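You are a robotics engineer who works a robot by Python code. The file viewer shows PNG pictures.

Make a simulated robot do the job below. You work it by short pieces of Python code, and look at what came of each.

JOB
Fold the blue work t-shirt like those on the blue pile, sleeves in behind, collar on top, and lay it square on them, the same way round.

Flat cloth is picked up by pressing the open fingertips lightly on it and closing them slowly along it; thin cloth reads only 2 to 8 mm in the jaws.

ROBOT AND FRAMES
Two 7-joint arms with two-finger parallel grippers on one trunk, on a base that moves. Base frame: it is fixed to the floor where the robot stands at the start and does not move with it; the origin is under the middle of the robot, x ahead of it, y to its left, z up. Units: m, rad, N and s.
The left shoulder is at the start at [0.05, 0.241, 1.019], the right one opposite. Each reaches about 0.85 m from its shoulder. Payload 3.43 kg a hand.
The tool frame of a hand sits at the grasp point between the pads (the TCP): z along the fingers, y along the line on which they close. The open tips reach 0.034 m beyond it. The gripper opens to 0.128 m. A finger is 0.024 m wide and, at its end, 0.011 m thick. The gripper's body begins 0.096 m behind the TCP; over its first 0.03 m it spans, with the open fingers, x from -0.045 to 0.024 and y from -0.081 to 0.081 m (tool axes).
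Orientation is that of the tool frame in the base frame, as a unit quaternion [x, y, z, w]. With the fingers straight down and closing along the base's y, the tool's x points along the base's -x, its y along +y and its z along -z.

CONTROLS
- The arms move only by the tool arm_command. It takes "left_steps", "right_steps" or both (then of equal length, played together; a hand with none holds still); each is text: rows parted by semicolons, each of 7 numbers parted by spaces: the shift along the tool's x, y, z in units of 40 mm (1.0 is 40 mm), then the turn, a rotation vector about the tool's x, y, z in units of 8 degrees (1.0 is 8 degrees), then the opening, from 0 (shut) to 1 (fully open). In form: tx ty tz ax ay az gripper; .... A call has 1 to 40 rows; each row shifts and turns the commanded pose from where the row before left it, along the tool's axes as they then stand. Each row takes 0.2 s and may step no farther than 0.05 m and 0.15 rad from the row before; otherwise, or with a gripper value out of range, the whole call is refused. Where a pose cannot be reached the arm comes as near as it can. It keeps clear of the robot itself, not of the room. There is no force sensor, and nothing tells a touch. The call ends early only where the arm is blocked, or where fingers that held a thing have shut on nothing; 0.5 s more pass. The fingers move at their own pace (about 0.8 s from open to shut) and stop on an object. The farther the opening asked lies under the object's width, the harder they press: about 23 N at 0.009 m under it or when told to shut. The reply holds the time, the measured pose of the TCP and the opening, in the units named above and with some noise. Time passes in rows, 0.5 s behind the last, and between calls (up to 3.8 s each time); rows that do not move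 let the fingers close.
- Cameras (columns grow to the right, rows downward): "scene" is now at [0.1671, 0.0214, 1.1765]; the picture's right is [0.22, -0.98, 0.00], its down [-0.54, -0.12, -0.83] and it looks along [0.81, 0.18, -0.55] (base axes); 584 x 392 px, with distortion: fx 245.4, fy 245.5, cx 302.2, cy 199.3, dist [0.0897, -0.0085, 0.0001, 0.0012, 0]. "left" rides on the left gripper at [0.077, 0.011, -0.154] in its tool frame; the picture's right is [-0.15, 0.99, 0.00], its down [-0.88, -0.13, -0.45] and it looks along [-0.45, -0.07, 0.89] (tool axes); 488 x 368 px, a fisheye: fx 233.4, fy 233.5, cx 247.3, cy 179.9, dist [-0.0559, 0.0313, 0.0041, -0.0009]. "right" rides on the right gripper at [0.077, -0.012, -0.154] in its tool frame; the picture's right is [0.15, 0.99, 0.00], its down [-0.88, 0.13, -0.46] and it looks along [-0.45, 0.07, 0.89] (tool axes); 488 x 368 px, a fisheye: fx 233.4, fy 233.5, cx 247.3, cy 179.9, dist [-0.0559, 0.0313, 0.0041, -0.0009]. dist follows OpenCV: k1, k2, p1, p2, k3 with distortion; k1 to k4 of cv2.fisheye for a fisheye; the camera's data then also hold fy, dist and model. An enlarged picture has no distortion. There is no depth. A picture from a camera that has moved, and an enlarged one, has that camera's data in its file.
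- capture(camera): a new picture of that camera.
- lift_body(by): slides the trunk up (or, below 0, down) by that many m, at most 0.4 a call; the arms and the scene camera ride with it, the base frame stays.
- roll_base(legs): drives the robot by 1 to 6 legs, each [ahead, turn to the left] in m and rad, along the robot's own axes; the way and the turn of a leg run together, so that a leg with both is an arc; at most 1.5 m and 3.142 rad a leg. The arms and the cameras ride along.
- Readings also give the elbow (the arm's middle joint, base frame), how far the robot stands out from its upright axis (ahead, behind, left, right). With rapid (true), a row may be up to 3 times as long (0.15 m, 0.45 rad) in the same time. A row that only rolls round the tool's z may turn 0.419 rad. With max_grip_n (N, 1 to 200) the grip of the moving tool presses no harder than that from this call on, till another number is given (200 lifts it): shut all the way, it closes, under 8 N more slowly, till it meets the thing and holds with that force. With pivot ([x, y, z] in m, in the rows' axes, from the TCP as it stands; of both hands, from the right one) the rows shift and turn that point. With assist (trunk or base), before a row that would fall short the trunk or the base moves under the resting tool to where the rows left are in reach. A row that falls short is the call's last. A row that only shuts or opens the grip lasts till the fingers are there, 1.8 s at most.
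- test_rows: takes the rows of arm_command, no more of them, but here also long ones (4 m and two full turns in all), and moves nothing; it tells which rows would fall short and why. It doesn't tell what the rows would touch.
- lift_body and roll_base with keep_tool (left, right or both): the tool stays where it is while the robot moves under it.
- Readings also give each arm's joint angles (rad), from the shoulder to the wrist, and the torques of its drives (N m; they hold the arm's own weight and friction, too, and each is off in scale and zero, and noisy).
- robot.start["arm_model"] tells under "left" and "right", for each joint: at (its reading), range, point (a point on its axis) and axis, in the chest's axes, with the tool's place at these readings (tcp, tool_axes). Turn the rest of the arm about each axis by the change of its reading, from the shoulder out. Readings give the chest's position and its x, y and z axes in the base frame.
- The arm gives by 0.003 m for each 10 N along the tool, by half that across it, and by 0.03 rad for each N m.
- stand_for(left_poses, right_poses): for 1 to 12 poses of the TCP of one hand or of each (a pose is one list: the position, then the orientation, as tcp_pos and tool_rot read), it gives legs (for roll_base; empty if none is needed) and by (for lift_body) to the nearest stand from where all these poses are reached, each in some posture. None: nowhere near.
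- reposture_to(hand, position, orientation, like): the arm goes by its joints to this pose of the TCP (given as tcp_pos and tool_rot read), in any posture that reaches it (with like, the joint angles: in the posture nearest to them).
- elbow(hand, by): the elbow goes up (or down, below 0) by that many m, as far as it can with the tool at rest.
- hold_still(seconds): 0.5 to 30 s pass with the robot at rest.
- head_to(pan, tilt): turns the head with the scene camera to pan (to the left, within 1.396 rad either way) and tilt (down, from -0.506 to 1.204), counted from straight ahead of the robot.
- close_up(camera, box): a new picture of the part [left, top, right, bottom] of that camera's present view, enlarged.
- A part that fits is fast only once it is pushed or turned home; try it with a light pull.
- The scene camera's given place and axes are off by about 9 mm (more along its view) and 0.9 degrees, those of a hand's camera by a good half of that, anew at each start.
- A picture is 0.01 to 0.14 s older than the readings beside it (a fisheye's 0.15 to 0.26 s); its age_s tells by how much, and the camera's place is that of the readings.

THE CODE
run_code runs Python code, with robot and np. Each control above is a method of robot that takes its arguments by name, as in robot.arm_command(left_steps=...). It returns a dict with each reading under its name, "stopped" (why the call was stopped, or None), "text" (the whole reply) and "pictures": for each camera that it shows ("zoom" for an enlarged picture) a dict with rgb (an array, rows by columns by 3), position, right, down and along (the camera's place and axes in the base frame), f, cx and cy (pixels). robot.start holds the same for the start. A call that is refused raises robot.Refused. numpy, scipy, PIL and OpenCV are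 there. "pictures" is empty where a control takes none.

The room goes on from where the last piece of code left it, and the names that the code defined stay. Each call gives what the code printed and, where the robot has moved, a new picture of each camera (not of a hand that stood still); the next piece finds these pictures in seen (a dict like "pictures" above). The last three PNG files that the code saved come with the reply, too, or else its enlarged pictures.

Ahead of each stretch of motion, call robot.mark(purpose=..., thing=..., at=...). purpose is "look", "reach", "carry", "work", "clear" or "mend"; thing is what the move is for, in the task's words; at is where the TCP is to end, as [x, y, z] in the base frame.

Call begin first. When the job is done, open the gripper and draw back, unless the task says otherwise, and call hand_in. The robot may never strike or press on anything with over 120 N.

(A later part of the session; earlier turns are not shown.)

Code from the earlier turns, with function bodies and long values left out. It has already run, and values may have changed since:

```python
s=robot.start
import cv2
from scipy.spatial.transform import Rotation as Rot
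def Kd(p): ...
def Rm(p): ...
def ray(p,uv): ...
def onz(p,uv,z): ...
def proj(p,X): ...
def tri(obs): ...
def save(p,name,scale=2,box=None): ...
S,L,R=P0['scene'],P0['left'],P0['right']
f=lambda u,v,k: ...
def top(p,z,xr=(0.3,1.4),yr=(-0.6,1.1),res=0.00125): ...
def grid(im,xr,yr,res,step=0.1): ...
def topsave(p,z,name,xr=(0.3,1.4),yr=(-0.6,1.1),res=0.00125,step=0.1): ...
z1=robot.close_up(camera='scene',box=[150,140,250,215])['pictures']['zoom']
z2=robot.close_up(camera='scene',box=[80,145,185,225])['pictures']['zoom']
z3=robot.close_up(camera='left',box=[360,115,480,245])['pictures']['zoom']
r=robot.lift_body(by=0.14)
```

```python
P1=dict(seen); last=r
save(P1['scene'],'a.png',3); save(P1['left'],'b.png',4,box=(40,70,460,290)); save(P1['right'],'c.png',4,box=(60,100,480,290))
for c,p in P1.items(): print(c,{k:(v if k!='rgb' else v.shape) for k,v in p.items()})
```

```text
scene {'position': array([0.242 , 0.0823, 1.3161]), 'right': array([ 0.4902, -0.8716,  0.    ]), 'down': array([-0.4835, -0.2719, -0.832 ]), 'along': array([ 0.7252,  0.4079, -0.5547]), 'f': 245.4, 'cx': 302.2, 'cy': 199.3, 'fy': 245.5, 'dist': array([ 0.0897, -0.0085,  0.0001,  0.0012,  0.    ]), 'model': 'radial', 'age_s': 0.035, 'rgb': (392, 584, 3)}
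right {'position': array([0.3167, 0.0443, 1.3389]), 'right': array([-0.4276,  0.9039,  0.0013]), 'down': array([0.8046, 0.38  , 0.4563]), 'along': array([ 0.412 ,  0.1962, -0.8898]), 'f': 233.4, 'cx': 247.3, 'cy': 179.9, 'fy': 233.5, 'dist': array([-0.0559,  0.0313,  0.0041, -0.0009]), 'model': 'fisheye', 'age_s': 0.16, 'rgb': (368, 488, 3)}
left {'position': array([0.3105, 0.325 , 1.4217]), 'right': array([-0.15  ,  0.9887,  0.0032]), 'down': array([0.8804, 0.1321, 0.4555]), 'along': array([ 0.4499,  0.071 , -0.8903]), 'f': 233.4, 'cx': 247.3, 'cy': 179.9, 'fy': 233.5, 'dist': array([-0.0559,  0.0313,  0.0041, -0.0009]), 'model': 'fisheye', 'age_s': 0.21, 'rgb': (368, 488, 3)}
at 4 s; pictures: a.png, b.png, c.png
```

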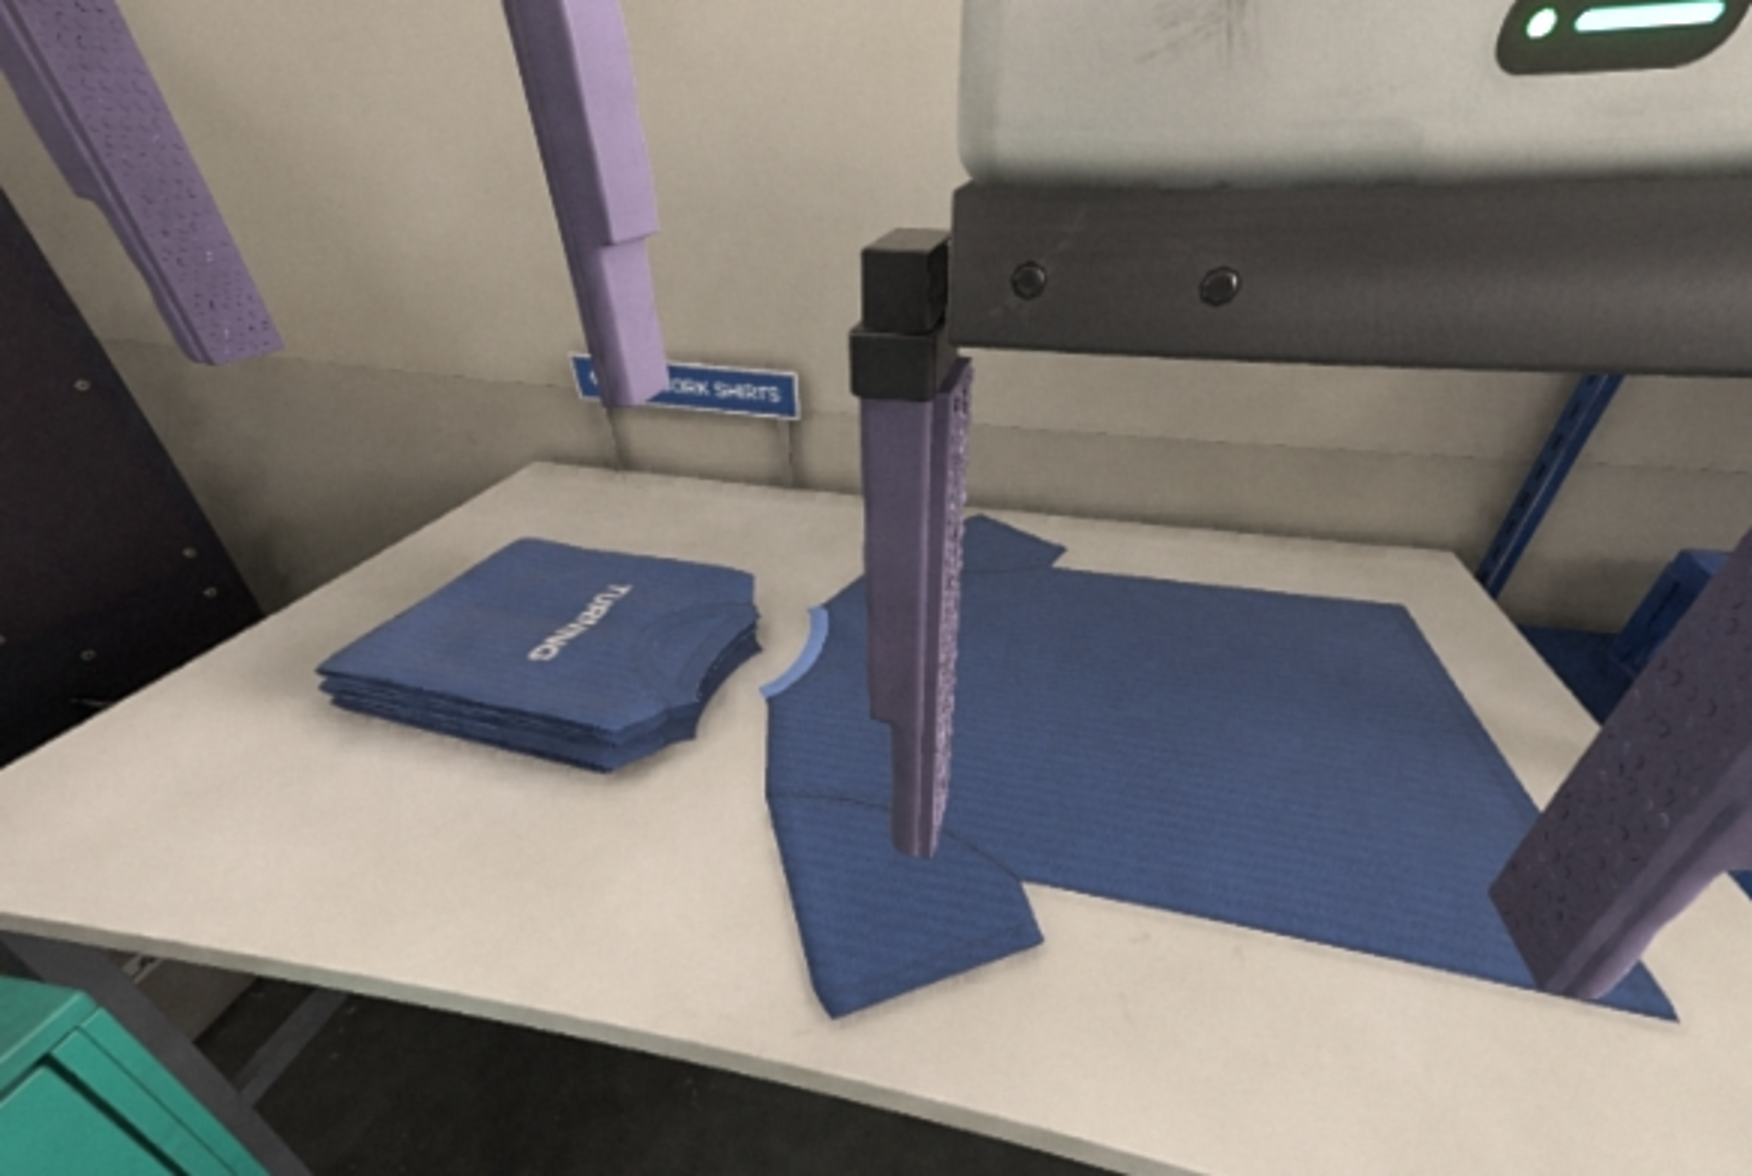

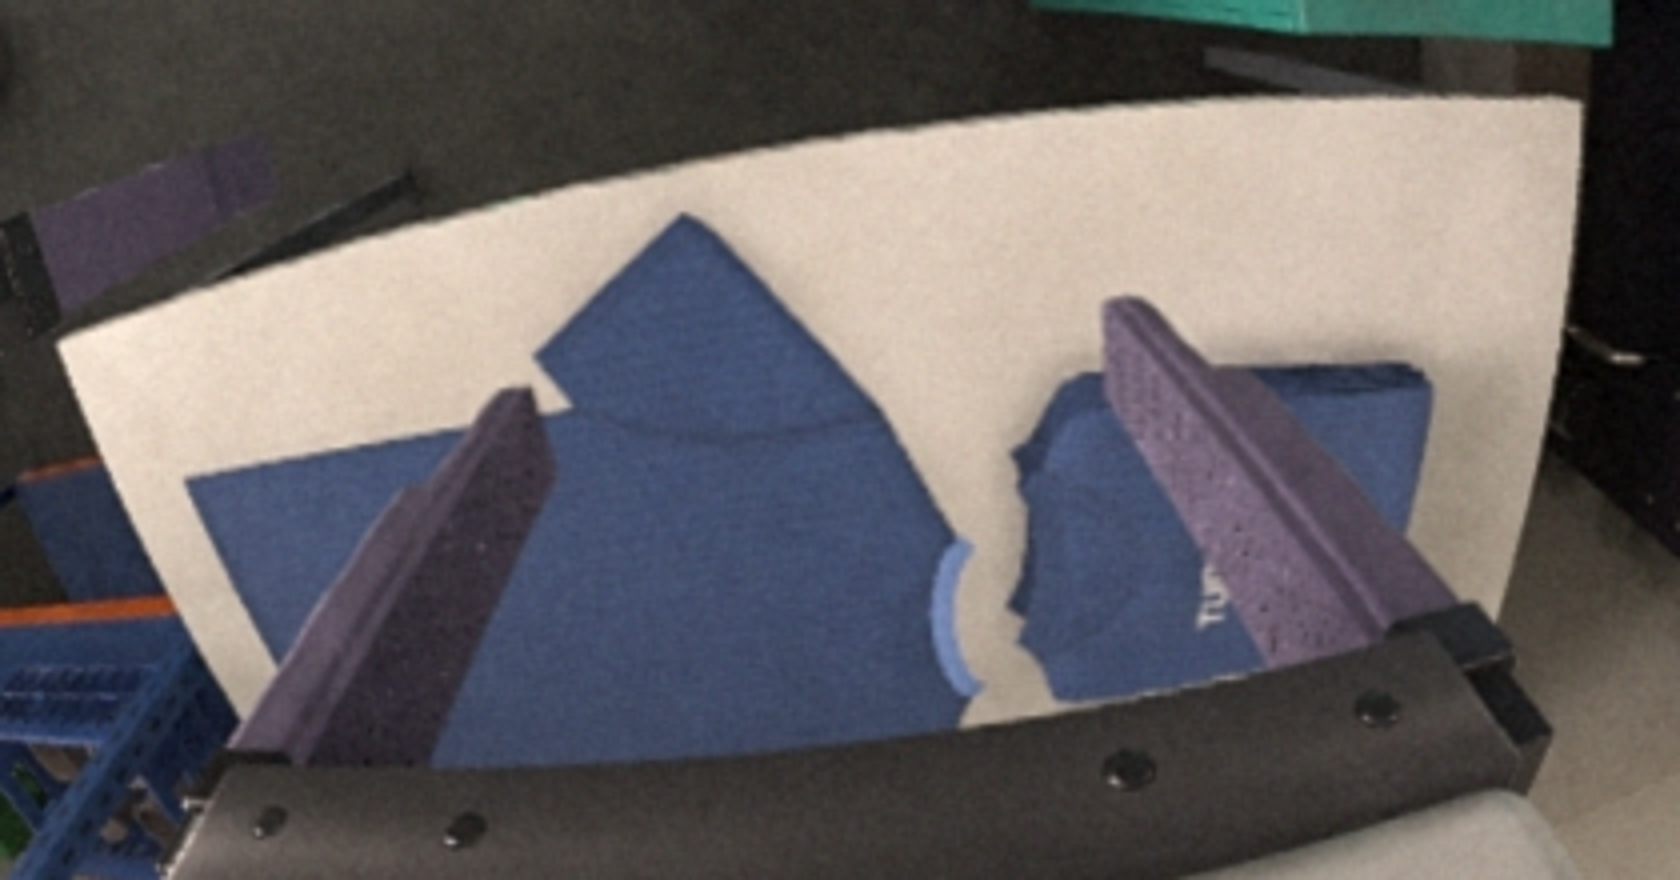

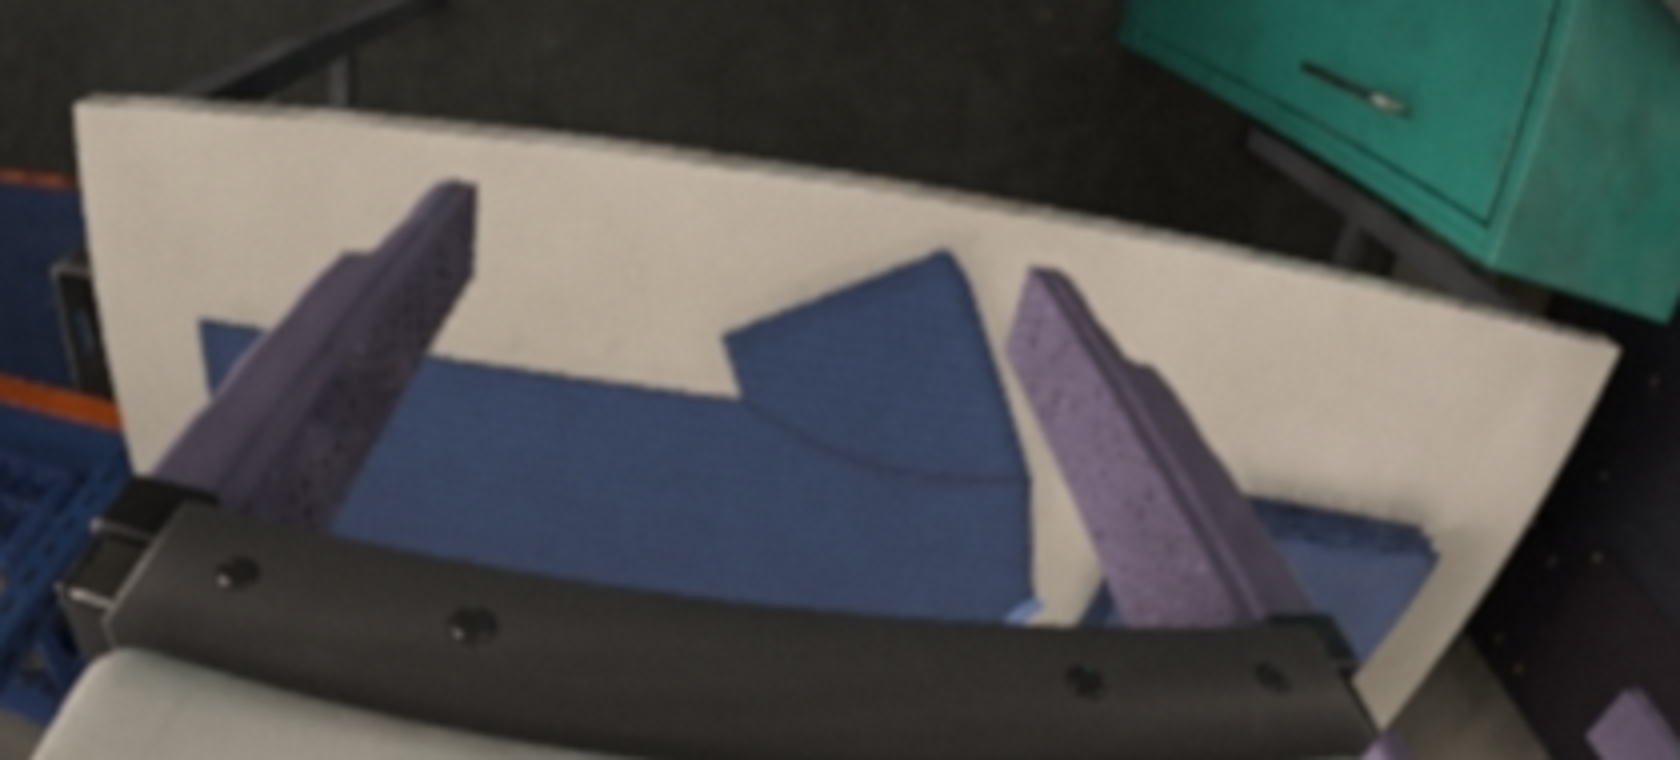

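```python
from scipy.optimize import least_squares
S1,L1,R1=P1['scene'],P1['left'],P1['right']
def g(u,v,k,o=(0,0)): return ((u+.5)/k-.5+o[0],(v+.5)/k-.5+o[1])
OBS=[]
def add(cam,p,k,o,d):
    for n,uv in d.items(): OBS.append((cam,p,n,np.array(g(*uv,k,o))))
add('scene',S,2.5,(0,0),dict(nST=(535,664),nSI=(709,581),nAP=(690,551),nH=(1106,533),fH=(941,358),fSI=(700,350),fAP=(692,364),fST=(630,338),nSh=(452,540),nC=(435,472),tFL=(147,333),tFR=(966,326),pFL=(137,376),pFR=(413,380),pT=(276,400)))
add('left',L,3,(0,0),dict(nST=(795,429),nSI=(683,591),nAP=(727,624),tNR=(246,669),tFL=(1420,697),pFL=(1377,628),pNL=(1399,410)))
add('right',R,3,(0,0),dict(nSI=(905,735),pNL=(1441,698)))
add('scene',S1,3,(0,0),dict(nST=(834,1020),nSI=(1044,940),nAP=(1022,881),nH=(1679,1021),fH=(1404,605),fSI=(1067,548),fAP=(1052,567),fST=(980,515),nSh=(766,797),nC=(759,690),tFL=(535,462),tFR=(1451,551),pFL=(522,537),pFR=(753,574),pNL=(316,670),pT=(632,585)))
add('left',L1,4,(40,70),dict(nST=(685,212),nSI=(533,356),nAP=(572,407),nH=(185,481),nSh=(884,415),nC=(974,545),tNR=(56,343),tNL=(1582,101),pNL=(1432,382)))
add('right',R1,4,(60,100),dict(nST=(946,249),nSI=(722,337),nAP=(741,401),nH=(198,319),nSh=(1029,480),nC=(1043,603),tNR=(75,105),tNL=(1621,349),pNL=(1440,555)))
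CAL={c:np.zeros(6) for c in('scene','left','right')}
def corr(p,cam,c=None):
    c=CAL[cam] if c is None else c
    q=dict(p);M=Rm(p);U,_,Vt=np.linalg.svd(M);M=U@Vt
    q['position']=np.array(p['position'])+M@c[:3]
    M2=M@Rot.from_rotvec(c[3:]).as_matrix()
    q['right'],q['down'],q['along']=M2.T
    return q
def ba(OBS,verbose=True):
    names=sorted({o[2] for o in OBS})
    X0=[]
    for n in names:
        o=[o for o in OBS if o[2]==n][0]
        X0.append(onz(o[1],o[3],0.87 if n[0]=='p' else 0.82)[0])
    x0=np.r_[np.zeros(18),0.82,np.ravel(X0)]
    cams=['scene','left','right']
    def res(x):
        C={c:x[6*i:6*i+6] for i,c in enumerate(cams)};zt=x[18];X=dict(zip(names,x[19:].reshape(-1,3)))
        e=[(proj(corr(p,c,C[c]),X[n])[0]-uv)/0.6*(245/p['f'])**0.5 for c,p,n,uv in OBS]
        pr=[C['scene']/[.005,.005,.008,.01,.01,.01],C['left']/[.003,.003,.004,.006,.006,.006],C['right']/[.003,.003,.004,.006,.006,.006]]
        pl=[(X[n][2]-zt)/0.0005 if n[0]=='t' else (X[n][2]-zt-0.004)/0.002 for n in names if n[0] in 'tnf']
        return np.r_[np.ravel(e),np.ravel(pr),pl]
    sol=least_squares(res,x0,loss='soft_l1')
    x=sol.x
    for i,c in enumerate(cams): CAL[c]=x[6*i:6*i+6].copy()
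    X=dict(zip(names,x[19:].reshape(-1,3)))
    cov=np.linalg.inv(sol.jac.T@sol.jac)
    if verbose:
        print('zt',x[18],np.sqrt(cov[18,18]));print({c:np.round(v,4) for c,v in CAL.items()})
        e=sol.fun[:2*len(OBS)].reshape(-1,2);print('rms',np.sqrt((e**2).mean()))
        for o,ee in zip(OBS,e):
            if np.abs(ee).max()>2: print('out',o[0],o[2],ee)
    return X,x[18]
LM,ZT=ba(OBS)
d=LM['tNL']-LM['tNR'];TH=np.arctan2(-d[0],d[1]);print('theta',TH,np.degrees(TH))
RT=Rot.from_euler('z',TH).as_matrix()
toT=lambda X:np.array(X)@RT
toB=lambda X:np.array(X)@RT.T
np.set_printoptions(precision=4,suppress=True,linewidth=160)
for n,X in LM.items(): print(n,toT(X))
```

```text
zt 0.7948557050312112 0.004755031903491673
{'scene': array([ 0.0025,  0.002 ,  0.0088,  0.0081,  0.0083, -0.0101]), 'left': array([ 0.0018, -0.0007, -0.0002,  0.0028,  0.0022,  0.0058]), 'right': array([-0.0015, -0.0015, -0.0097,  0.0019,  0.0016, -0.0118])}
rms 0.5261766763073532
theta 0.30215318888328796 17.312102489431584
fAP [ 1.1477 -0.0148  0.7988]
fH [ 1.15   -0.4342  0.7987]
fSI [ 1.2072 -0.0309  0.7992]
fST [1.2805 0.098  0.7987]
nAP [ 0.6464 -0.0129  0.7999]
nC [0.817  0.2752 0.7989]
nH [ 0.6501 -0.4313  0.7988]
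nSI [ 0.6006 -0.0312  0.8001]
nST [0.5163 0.1036 0.7985]
nSh [0.6885 0.2179 0.7967]
pFL [0.986  0.6511 0.8461]
pFR [0.9569 0.3327 0.8528]
pNL [0.7063 0.6615 0.8489]
pT [0.9074 0.4615 0.849 ]
tFL [1.302  0.8654 0.7948]
tFR [ 1.3197 -0.5414  0.7949]
tNL [0.4857 0.8673 0.7949]
tNR [ 0.4857 -0.5389  0.7949]
at 4 s; pictures: none, as the robot has not moved
```

```python
from scipy.spatial.transform import Slerp
from scipy.interpolate import CubicSpline, PchipInterpolator
RTr=Rot.from_matrix(RT)
def ori(xdeg,tu=0,tv=0):
    # table frame: fingers down, tool x at heading xdeg; then fingers lean tu deg toward +u, tv deg toward +v
    a=np.radians(xdeg);x=np.array([np.cos(a),np.sin(a),0]);z=np.array([0,0,-1.]);y=np.cross(z,x)
    R0=Rot.from_matrix(np.stack([x,y,z],1))
    return Rot.from_rotvec(np.radians([tv,-tu,0]))*R0
def pose(h,r=None):
    r=r or last
    return toT(r[h+'_tcp_pos']),RTr.inv()*Rot.from_quat(r[h+'_tool_rot'])
def tip(h,r=None):
    p,R=pose(h,r);return p+R.apply([0,0,0.034])
def tcp(t,R): return np.array(t,float)-R.apply([0,0,0.034])
CMD={h:pose(h)+(1.0,) for h in('left','right')}
def mkrows(start,seq):
    p,R=start[0],start[1];out=[]
    for q,Q,gp in seq:
        t=R.inv().apply(q-p)/0.04;a=(R.inv()*Q).as_rotvec()/np.radians(8)
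        out.append(' '.join('%.5f'%x for x in(*t,*a))+' %.4f'%np.clip(gp,0,1));p,R=q,Q
    return '; '.join(out)
def path(start,way,n,ease=True):
    # way: list of (tip position, Rot, grip[, s]); smooth curve through them in n rows
    P=[start[0]+start[1].apply([0,0,0.034])]+[np.array(w[0],float) for w in way]
    Rs=Rot.concatenate([start[1]]+[w[1] for w in way]);G=[start[2]]+[w[2] for w in way]
    if len(way[0])>3: sv=np.r_[0,[w[3] for w in way]]
    else:
        dd=[max(np.linalg.norm(P[i+1]-P[i])/0.045,(Rs[i].inv()*Rs[i+1]).magnitude()/0.14,1e-3) for i in range(len(way))]
        sv=np.r_[0,np.cumsum(dd)]
    sv=sv/sv[-1]
    t=np.arange(1,n+1)/n
    if ease:
        w=np.minimum(1,np.minimum(np.arange(n)+1,n-np.arange(n))/2.5);t=np.cumsum(w)/w.sum()
    t=np.clip(t,0,1)
    cs=PchipInterpolator(sv,np.array(P));sl=Slerp(sv,Rs)
    return [(tcp(cs(x),sl(x)),sl(x),float(np.interp(x,sv,G))) for x in t]
def steps(start,seq):
    p,R=start[:2];m=[0,0]
    for q,Q,_ in seq:
        m=[max(m[0],np.linalg.norm(q-p)),max(m[1],(R.inv()*Q).magnitude())];p,R=q,Q
    return np.round(m,3)
def args(l,r_):
    a={}
    if l: a['left_steps']=mkrows(CMD['left'],l)
    if r_: a['right_steps']=mkrows(CMD['right'],r_)
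    return a
def test(l=None,r_=None):
    for h,q in(('left',l),('right',r_)):
        if q: print(h,len(q),steps(CMD[h],q))
    t=robot.test_rows(**args(l,r_));print(t['text']);return t
def show(r=None):
    r=r or last
    print('t',r['t'],'stopped',r['stopped'])
    for h in('left','right'):
        p,R=pose(h,r)
        print(h,'tip',tip(h,r),'err',(p-CMD[h][0])*1000,'rot',round((R.inv()*CMD[h][1]).magnitude(),3),'gap',r[h+'_finger_gap'],'\n   q',r[h+'_joint angles'],'tau',r[h+'_joint torques'],'elb',toT(r[h+'_elbow']))
    b=r['robot x, y, heading'];print('base',toT([b[0],b[1],0])[:2],round(b[2]-TH,3),'chest',toT(r['chest position']),'out',r['stands out'])
def go(l=None,r_=None,**k):
    global last
    last=robot.arm_command(**args(l,r_),**k)
    if l: CMD['left']=l[-1]
    if r_: CMD['right']=r_[-1]
    show()
    if last['stopped']: print(last['text'])
    return last
def sync():
    for h in CMD: CMD[h]=pose(h)+(CMD[h][2],)
# own kinematics
AM=s['arm_model']
def fk(h,q):
    m=AM[h];R=np.eye(3);t=np.zeros(3);pts=[];axs=[]
    for i in range(7):
        a=np.array(m['axis'][i]);a/=np.linalg.norm(a);p=np.array(m['point'][i])
        pts.append(R@p+t);axs.append(R@a)
        Ri=Rot.from_rotvec(a*(q[i]-m['at'][i])).as_matrix()
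        t=R@(p-Ri@p)+t;R=R@Ri
    A=np.array(m['tool_axes']).T;U,_,Vt=np.linalg.svd(A)
    return R@np.array(m['tcp'])+t,R@U@Vt,np.array(pts),np.array(axs)
def ik(h,p,R,chest,hd,q0=None,w=0.002):
    C=Rot.from_euler('z',hd);pl=C.inv().apply(np.array(p)-chest);Rl=C.inv()*R
    lo,hi=np.array(AM[h]['range']).T;lo=lo+.03;hi=hi-.03
    q0=np.clip(last[h+'_joint angles'] if q0 is None else q0,lo+1e-4,hi-1e-4)
    def e(q):
        a,b,_,_=fk(h,q);return np.r_[a-pl,0.3*(Rl.inv()*Rot.from_matrix(b)).as_rotvec(),w*(q-q0)]
    so=least_squares(e,q0,bounds=(lo,hi))
    return so.x,np.linalg.norm(so.fun[:6]),C.apply(fk(h,so.x)[2])+chest
show()
ch=toT(last['chest position'])
for h,t in(('left',[0.54,0.10,0.80]),('right',[0.665,-0.41,0.80])):
    for xd in(180,90,-90,0):
        R=ori(xd);q,e,pts=ik(h,tcp(t,R),R,ch,0);print(h,xd,q,round(e,4),pts[3])
```

```text
t 4.2 stopped None
left tip [0.4705 0.2056 1.2333] err [0. 0. 0.] rot 0.0 gap 0.1281 
   q [2.8, 0.564, -2.238, 1.478, -0.639, 1.836, -2.454] tau [8.26, -3.11, 2.83, -4.09, 0.11, 0.16, -0.11] elb [0.2428 0.3789 1.409 ]
right tip [ 0.3924 -0.0416  1.151 ] err [0. 0. 0.] rot 0.0 gap 0.1281 
   q [2.339, 0.318, -1.532, 1.74, -0.799, 1.703, -1.649] tau [9.01, 1.56, 2.79, -2.77, 0.17, 0.0, 0.13] elb [ 0.3523 -0.335   1.368 ]
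base [ 0.0851 -0.0149] -0.003 chest [ 0.0883 -0.0137  1.1587] out [0.43, 0.28, 0.47, 0.37]
left 180 [ 1.9923  0.2507 -2.4446  1.7096 -1.1403  0.8187 -2.0433] 0.0 [0.4215 0.2919 1.2689]
left 90 [ 2.0634  0.1776 -2.5356  1.9815 -1.6187  0.6274 -2.972 ] 0.0697 [0.4167 0.271  1.2895]
left -90 [ 2.0468  0.1806 -2.5356  1.7094 -1.0204  0.7388 -0.5335] 0.0001 [0.4187 0.272  1.2848]
left 0 [ 2.0467  0.1805 -2.5356  1.7089 -1.0198  0.739   1.0366] 0.0001 [0.4187 0.2719 1.2847]
right 180 [ 1.6082  0.7352 -2.002   0.9877 -1.3147  1.2511 -2.9368] 0.0001 [ 0.3806 -0.4493  1.1594]
right 90 [ 1.6506  0.7184 -2.0981  0.9872 -1.2434  1.2158 -1.3776] 0.0 [ 0.3831 -0.4459  1.1682]
right -90 [ 1.8332  0.7586 -2.5356  1.8051 -2.2689  0.7551 -2.972 ] 0.1971 [ 0.3674 -0.4598  1.2033]
right 0 [ 1.7259  0.6771 -2.2813  0.9867 -1.0979  1.1484  0.1619] 0.0 [ 0.3884 -0.4372  1.1846]
at 4 s; pictures: none, as the robot has not moved
```

```python
RL=ori(270);RR=ori(90)
l=path(CMD['left'],[([0.548,0.100,0.865],RL,0.43)],16)
r_=path(CMD['right'],[([0.56,-0.27,1.03],ori(125),0.7),([0.683,-0.408,0.865],RR,0.40)],16)
t=test(l,r_)
```

```text
left 16 [0.027 0.109]
right 16 [0.04  0.119]
every row is in reach
at 4 s; pictures: scene
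```

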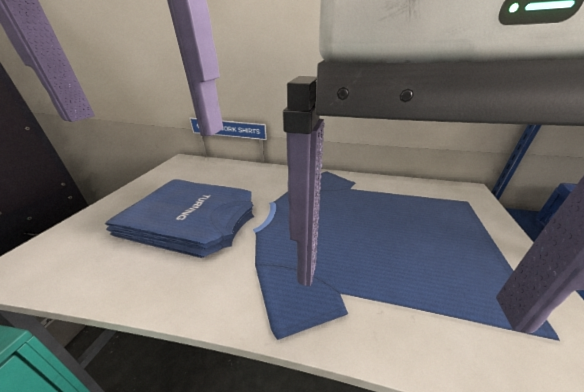

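```python
robot.mark(purpose='reach',thing='near sleeve and hem corner of the blue work t-shirt',at=list(toB(l[-1][0])))
go(l,r_)
last=robot.head_to(pan=0.0,tilt=0.72)
```

```text
t 8.5 stopped None
left tip [0.5475 0.1002 0.8653] err [-0.5058  0.1139  0.3   ] rot 0.002 gap 0.0542 
   q [2.0, 0.403, -2.211, 1.724, -1.208, 1.087, -0.463] tau [13.21, 0.75, 4.31, -1.52, 0.03, -0.01, -0.09] elb [0.4104 0.3319 1.269 ]
right tip [ 0.6835 -0.4079  0.8655] err [0.4258 0.2569 0.5   ] rot 0.004 gap 0.0502 
   q [1.728, 0.665, -2.039, 0.89, -1.239, 1.367, -1.415] tau [14.69, -2.02, 2.67, -1.13, 0.11, -0.08, 0.09] elb [ 0.3884 -0.4342  1.19  ]
base [ 0.0851 -0.015 ] -0.003 chest [ 0.0882 -0.0138  1.1586] out [0.66, 0.28, 0.42, 0.49]
at 10 s; pictures: scene, right, left
```

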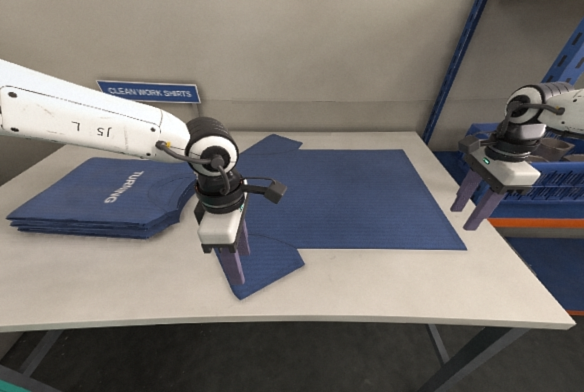

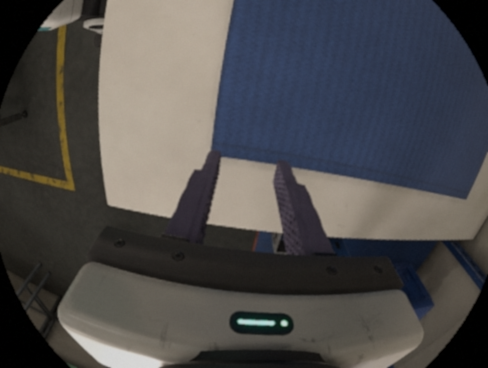

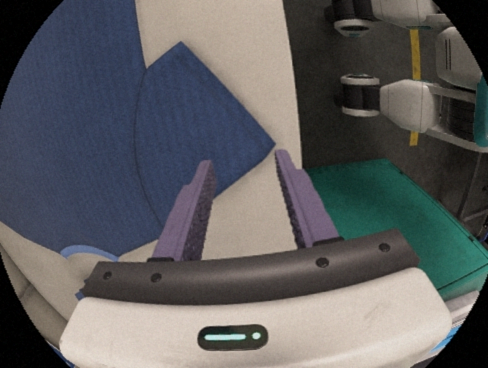

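```python
P2=dict(seen)
S2,L2,R2=P2['scene'],P2['left'],P2['right']
save(S2,'a.png',3); save(L2,'b.png',5,box=(40,20,340,290)); save(R2,'c.png',4,box=(80,100,488,270))
```

```text
at 10 s; pictures: a.png, b.png, c.png
```

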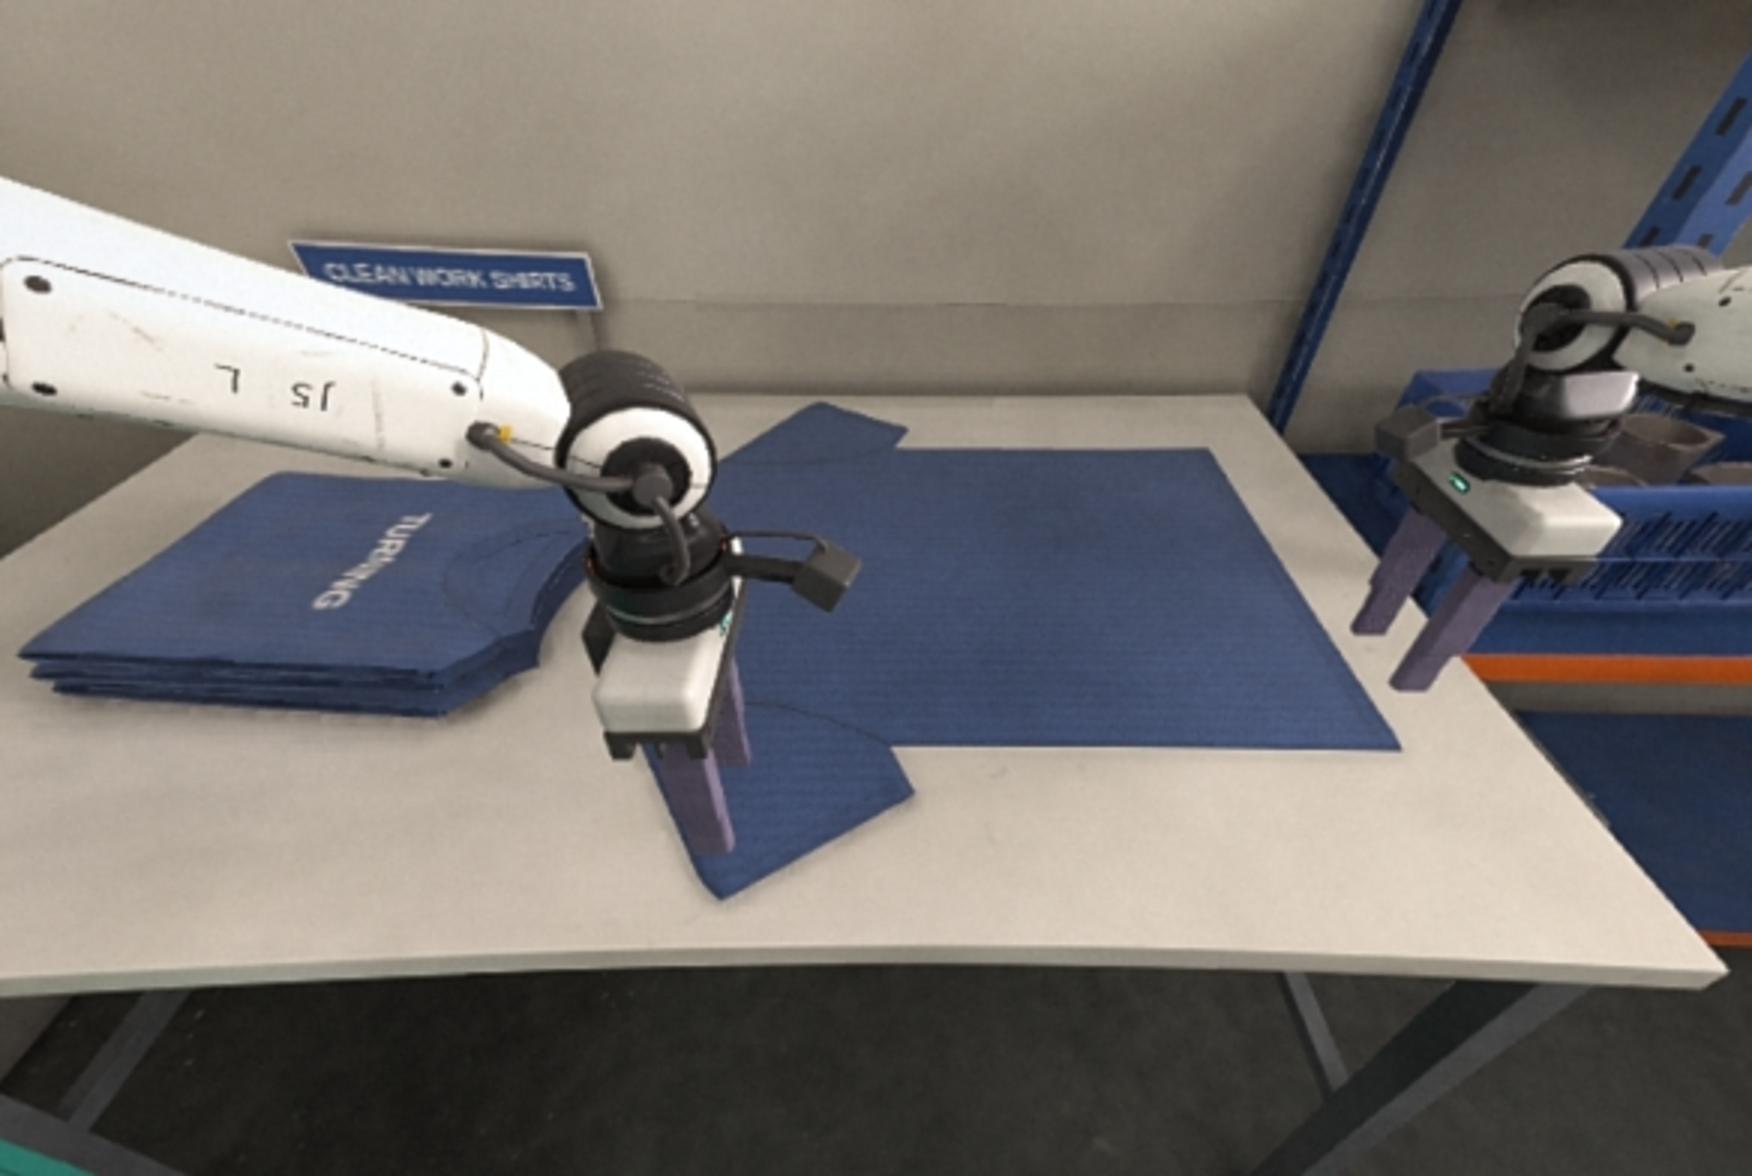

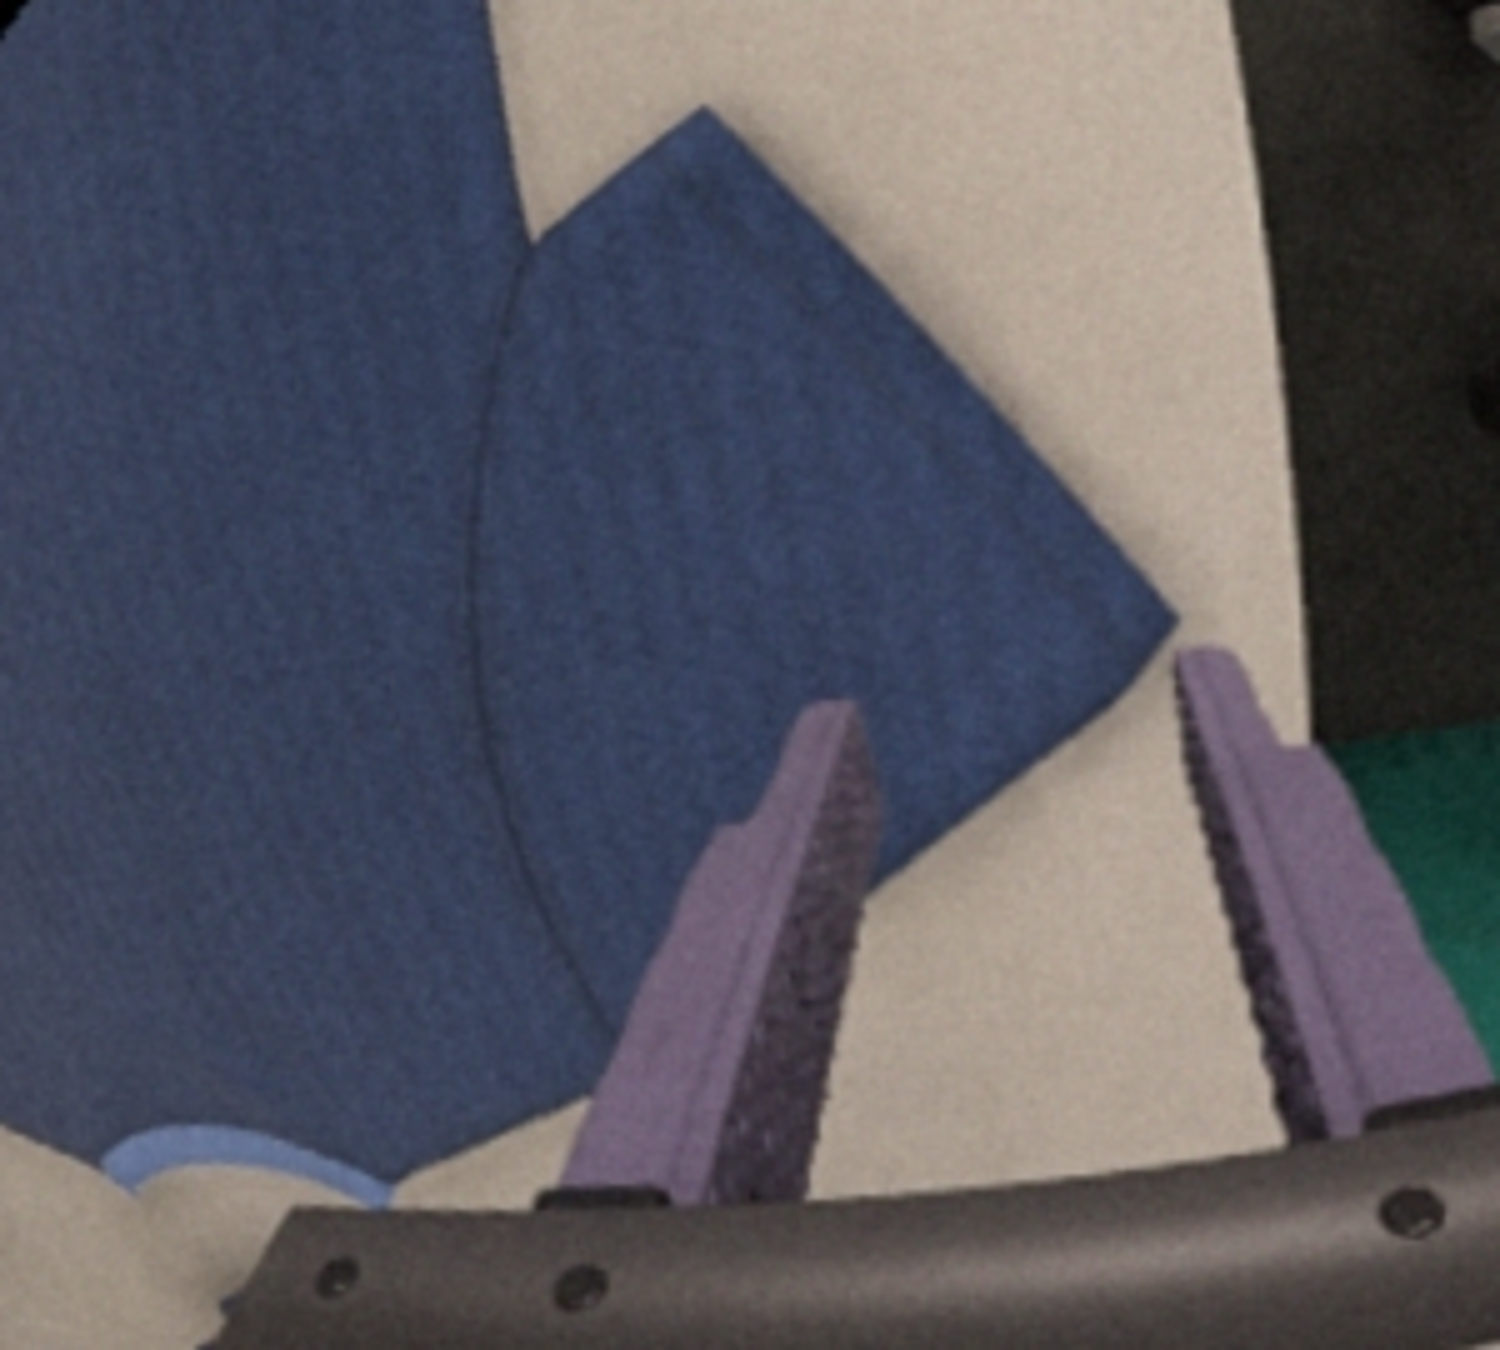

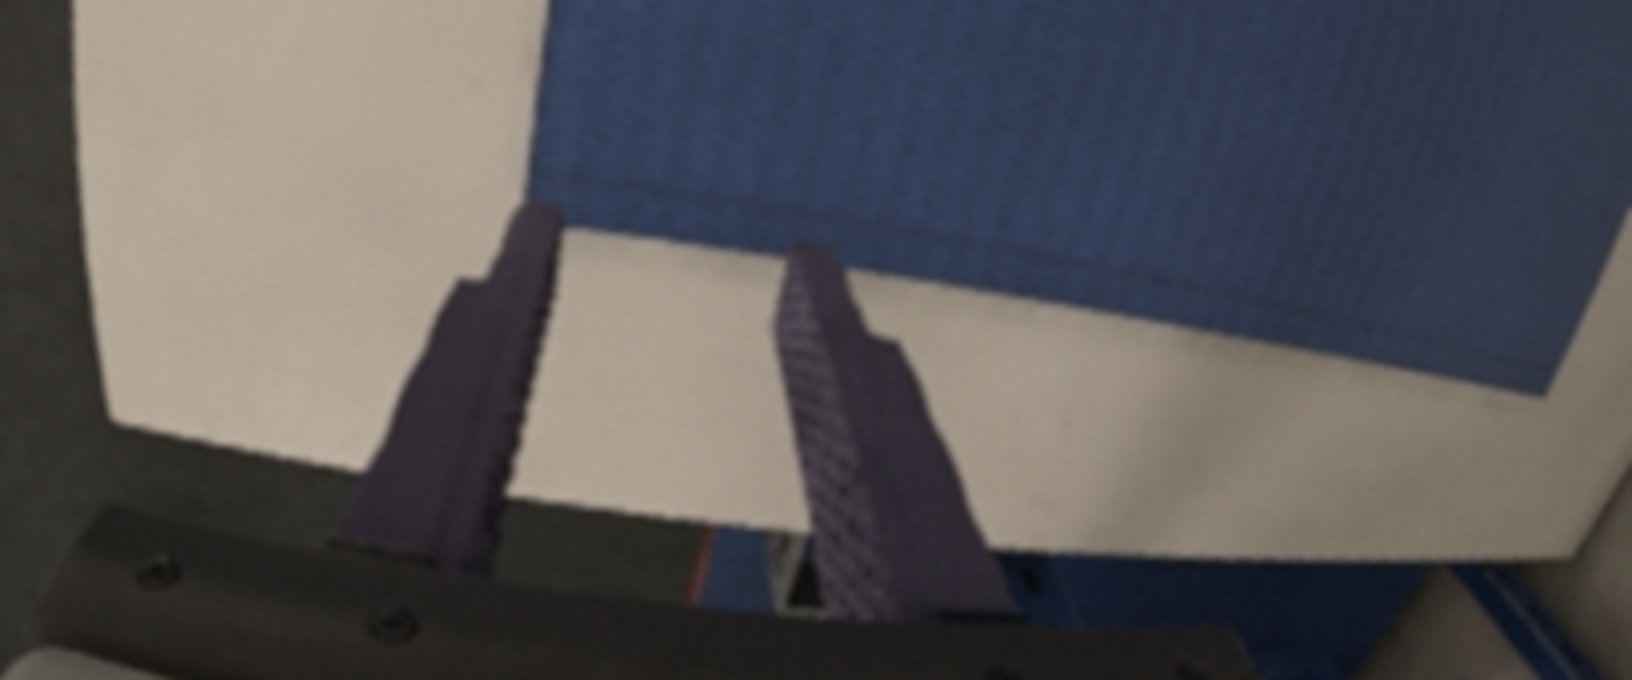

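```python
add('scene',S2,3,(0,0),dict(nST=(723,900),nSI=(915,793),nAP=(891,746),nH=(1402,751),fH=(1209,448),fSI=(908,428),fAP=(895,448),fST=(821,402),tFR=(1246,395),tNR=(1729,970),pFL=(276,472),pNL=(17,655),pT=(431,514)))
add('left',L2,5,(40,20),dict(nST=(1180,620),nSI=(705,104),nAP=(533,245)))
add('right',R2,4,(80,100),dict(nH=(526,222),fH=(1546,397),tNR=(110,421),tFR=(1574,556)))
LM,ZT=ba(OBS)
for n,X in LM.items(): print(n,toT(X))
def topT(p,cam,z,ur,vr,res):
    p=corr(p,cam)
    us=np.arange(ur[1],ur[0],-res); vs=np.arange(vr[1],vr[0],-res)
    U,V=np.meshgrid(us,vs,indexing='ij')
    uv=proj(p,toB(np.c_[U.ravel(),V.ravel(),np.full(U.size,z)])).astype(np.float32)
    return cv2.remap(np.asarray(p['rgb']).astype(np.uint8),uv[:,0].reshape(U.shape),uv[:,1].reshape(U.shape),cv2.INTER_CUBIC)
def tv(p,cam,name,z=None,ur=(0.4,1.35),vr=(-0.6,0.8),res=0.001,step=0.1,gam=0.75):
    im=topT(p,cam,ZT+0.004 if z is None else z,ur,vr,res)
    im=(255*(im/255.)**gam).astype(np.uint8)
    grid(im,ur,vr,res,step).save(name)
def pt(p,cam,uv,z): return toT(onz(corr(p,cam),uv,z))
tv(S2,'scene','a.png')
tv(S1,'scene','b.png',z=0.853,ur=(0.6,1.1),vr=(0.2,0.75),res=0.0005,step=0.05)
```

```text
zt 0.7993330604371324 0.0034843214849758727
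{'scene': array([ 0.001 ,  0.0007,  0.007 ,  0.006 ,  0.0062, -0.0068]), 'left': array([ 0.0017, -0.0033, -0.0026,  0.0029,  0.0041,  0.0067]), 'right': array([ 0.    , -0.0041, -0.0104,  0.0004,  0.0047, -0.01  ])}
rms 0.5474632141748993
fAP [ 1.1372 -0.011   0.8032]
fH [ 1.134  -0.4238  0.8039]
fSI [ 1.194  -0.0275  0.8036]
fST [1.2694 0.1    0.8031]
nAP [ 0.6415 -0.0091  0.8041]
nC [0.8116 0.2765 0.8034]
nH [ 0.6447 -0.4252  0.8021]
nSI [ 0.5962 -0.0284  0.8042]
nST [0.5126 0.1058 0.8028]
nSh [0.6839 0.2196 0.8011]
pFL [0.9767 0.6483 0.8527]
pFR [0.9494 0.3327 0.8576]
pNL [0.7001 0.6591 0.8559]
pT [0.8991 0.4594 0.8549]
tFL [1.2965 0.8654 0.7993]
tFR [ 1.2996 -0.5295  0.7993]
tNL [0.4826 0.8671 0.7994]
tNR [ 0.4825 -0.5311  0.7994]
at 10 s; pictures: a.png, b.png
```

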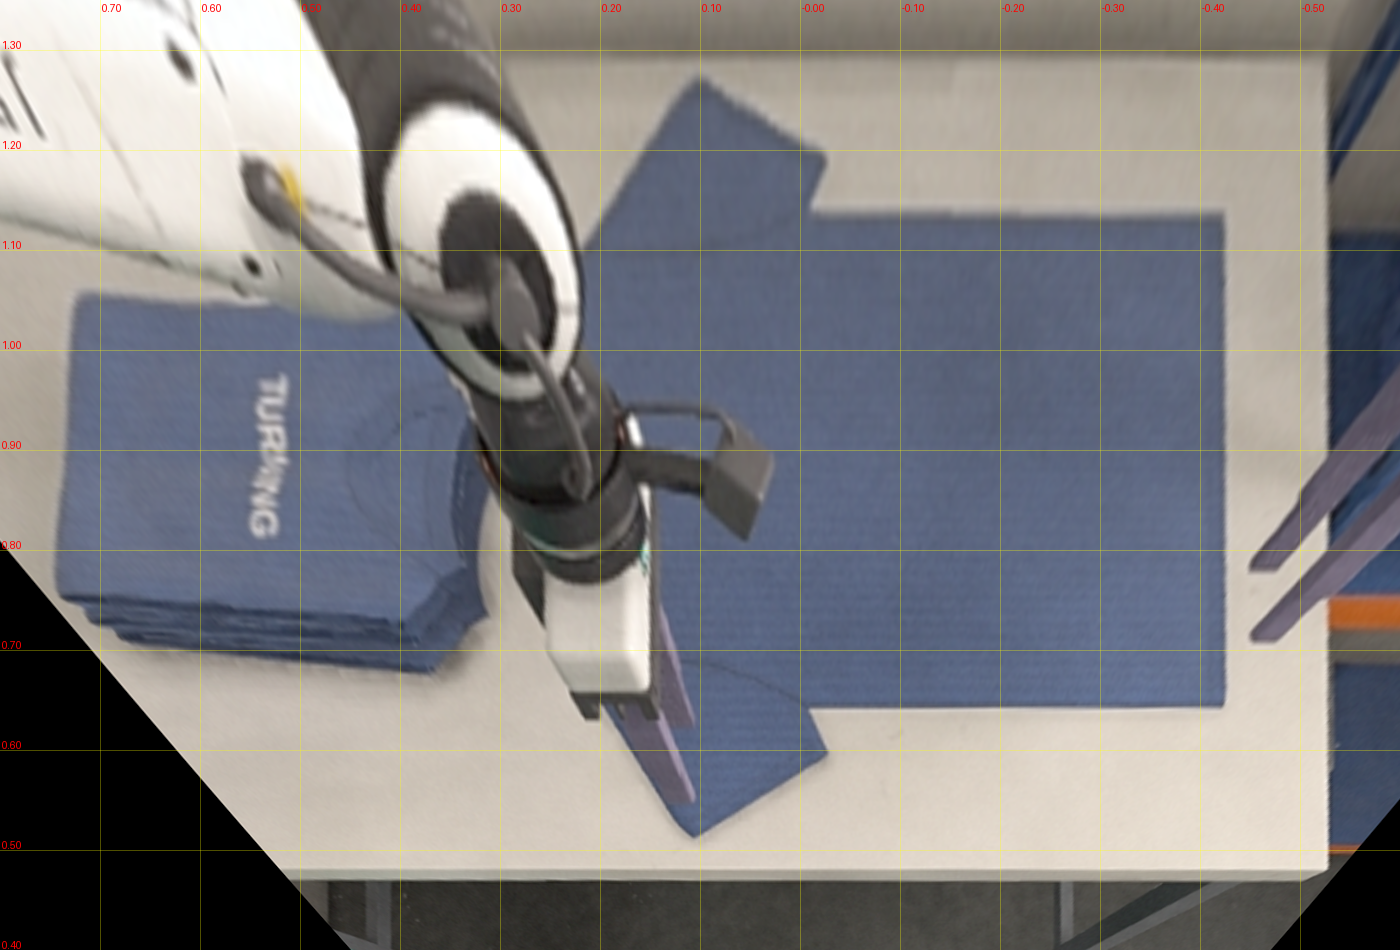

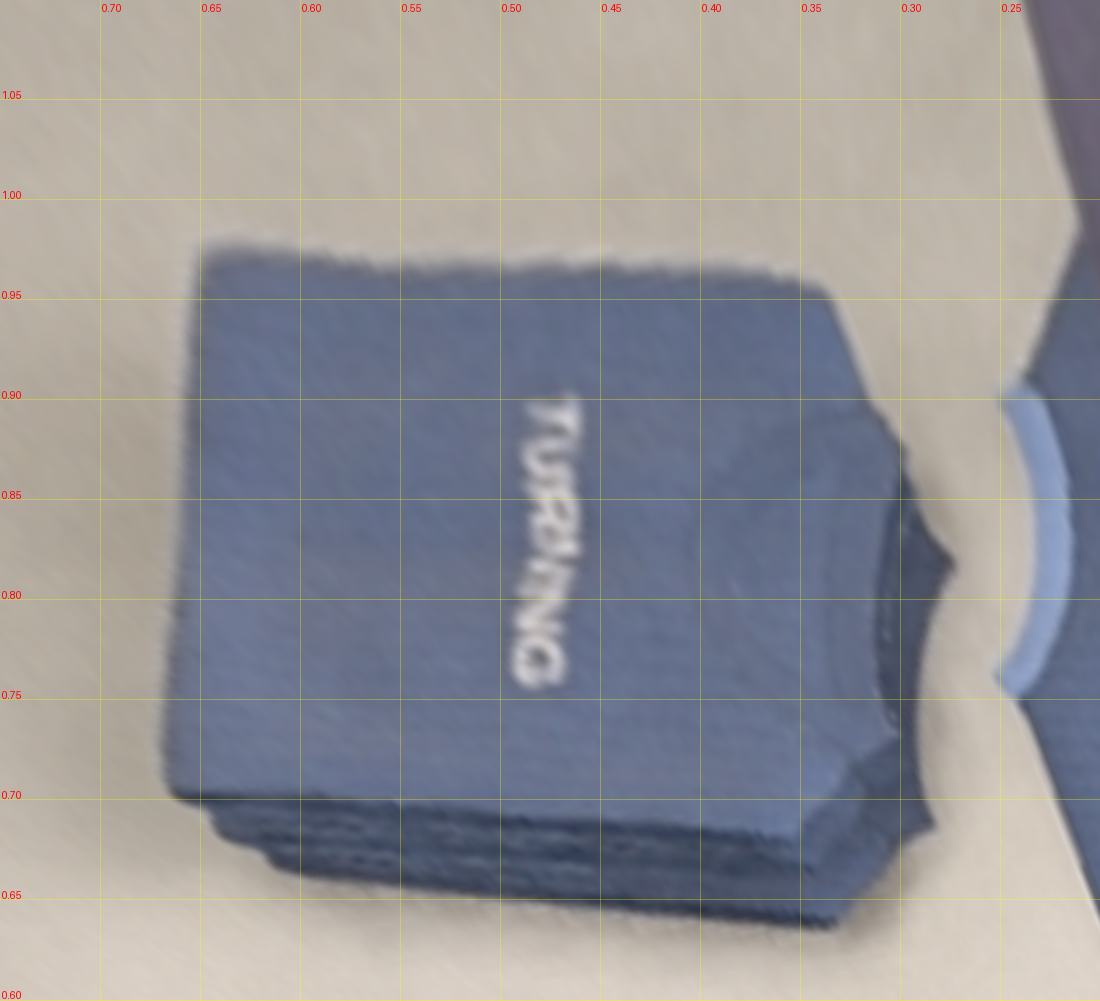

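```python
robot.mark(purpose='reach',thing='near sleeve and hem corner of the blue work t-shirt',at=list(toB([0.551,0.103,0.834])))
gl=np.array([0.551,0.103]);gr=np.array([0.678,-0.402])
l=path(CMD['left'],[([*gl,0.805],RL,0.43)],5)
r_=path(CMD['right'],[([*gr,0.805],RR,0.40)],5)
go(l,r_)
l=path(CMD['left'],[([*gl,0.801],RL,0.43)],2)
r_=path(CMD['right'],[([*gr,0.801],RR,0.40)],2)
go(l,r_)
```

```text
t 11.1 stopped None
left tip [0.5509 0.1037 0.8055] err [-0.1259  0.5645  0.5   ] rot 0.003 gap 0.0542 
   q [1.845, 0.398, -2.213, 1.679, -1.342, 1.03, -0.431] tau [13.33, 0.66, 3.91, -0.69, -0.07, -0.04, 0.0] elb [0.4246 0.3306 1.226 ]
right tip [ 0.6785 -0.4017  0.8053] err [0.4341 0.4216 0.3   ] rot 0.004 gap 0.0502 
   q [1.62, 0.656, -2.042, 0.897, -1.257, 1.255, -1.398] tau [15.11, -0.08, 2.45, -0.75, 0.08, -0.07, 0.14] elb [ 0.3921 -0.4323  1.162 ]
base [ 0.0851 -0.015 ] -0.003 chest [ 0.0881 -0.0136  1.1587] out [0.66, 0.28, 0.42, 0.48]
t 11.9 stopped None
left tip [0.5509 0.1033 0.8029] err [-0.2152  0.2781  1.9   ] rot 0.003 gap 0.0542 
   q [1.84, 0.396, -2.215, 1.676, -1.347, 1.025, -0.429] tau [12.03, 0.02, 3.76, -0.95, -0.03, -0.1, -0.06] elb [0.4256 0.3303 1.225 ]
right tip [ 0.6793 -0.4021  0.8026] err [ 1.2338 -0.0372  1.6   ] rot 0.002 gap 0.0502 
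   q [1.611, 0.651, -2.04, 0.885, -1.255, 1.251, -1.403] tau [14.1, 0.24, 2.21, -0.78, 0.03, -0.15, 0.18] elb [ 0.3927 -0.4304  1.16  ]
base [ 0.0851 -0.015 ] -0.003 chest [ 0.0878 -0.0137  1.1588] out [0.66, 0.28, 0.42, 0.48]
at 12 s; pictures: scene, right, left
```

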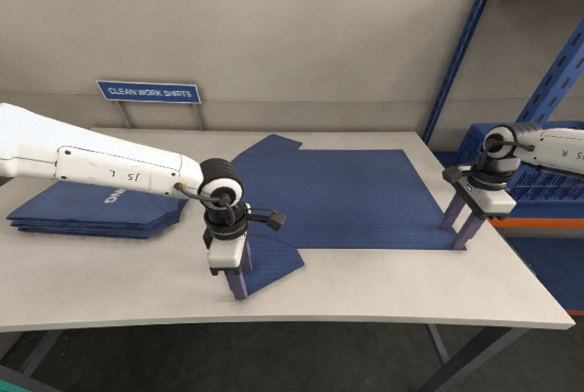

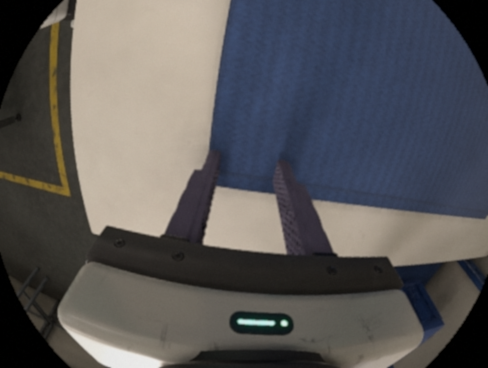

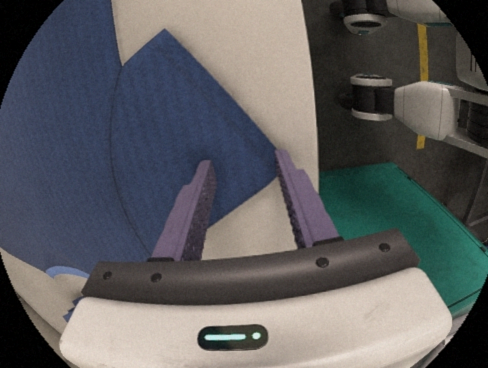

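```python
z1=robot.close_up(camera='left',box=[170,110,330,230])['pictures']['zoom']
z2=robot.close_up(camera='right',box=[170,110,330,230])['pictures']['zoom']
z3=robot.close_up(camera='scene',box=[200,240,320,320])['pictures']['zoom']
z4=robot.close_up(camera='scene',box=[410,200,500,260])['pictures']['zoom']
def mosaic(ims,name,cols=2,gam=0.8,scale=1.0):
    ims=[np.asarray(i['rgb'] if isinstance(i,dict) else i) for i in ims]
    H=max(i.shape[0] for i in ims);W=max(i.shape[1] for i in ims);rows=(len(ims)+cols-1)//cols
    M=np.zeros((H*rows,W*cols,3),np.uint8)
    for k,i in enumerate(ims): M[k//cols*H:k//cols*H+i.shape[0],k%cols*W:k%cols*W+i.shape[1]]=255*(i/255.)**gam
    save(M,name,scale)
mosaic([z1,z2,z3,z4],'a.png',scale=1.3)
```

```text
at 12 s; pictures: a.png
```

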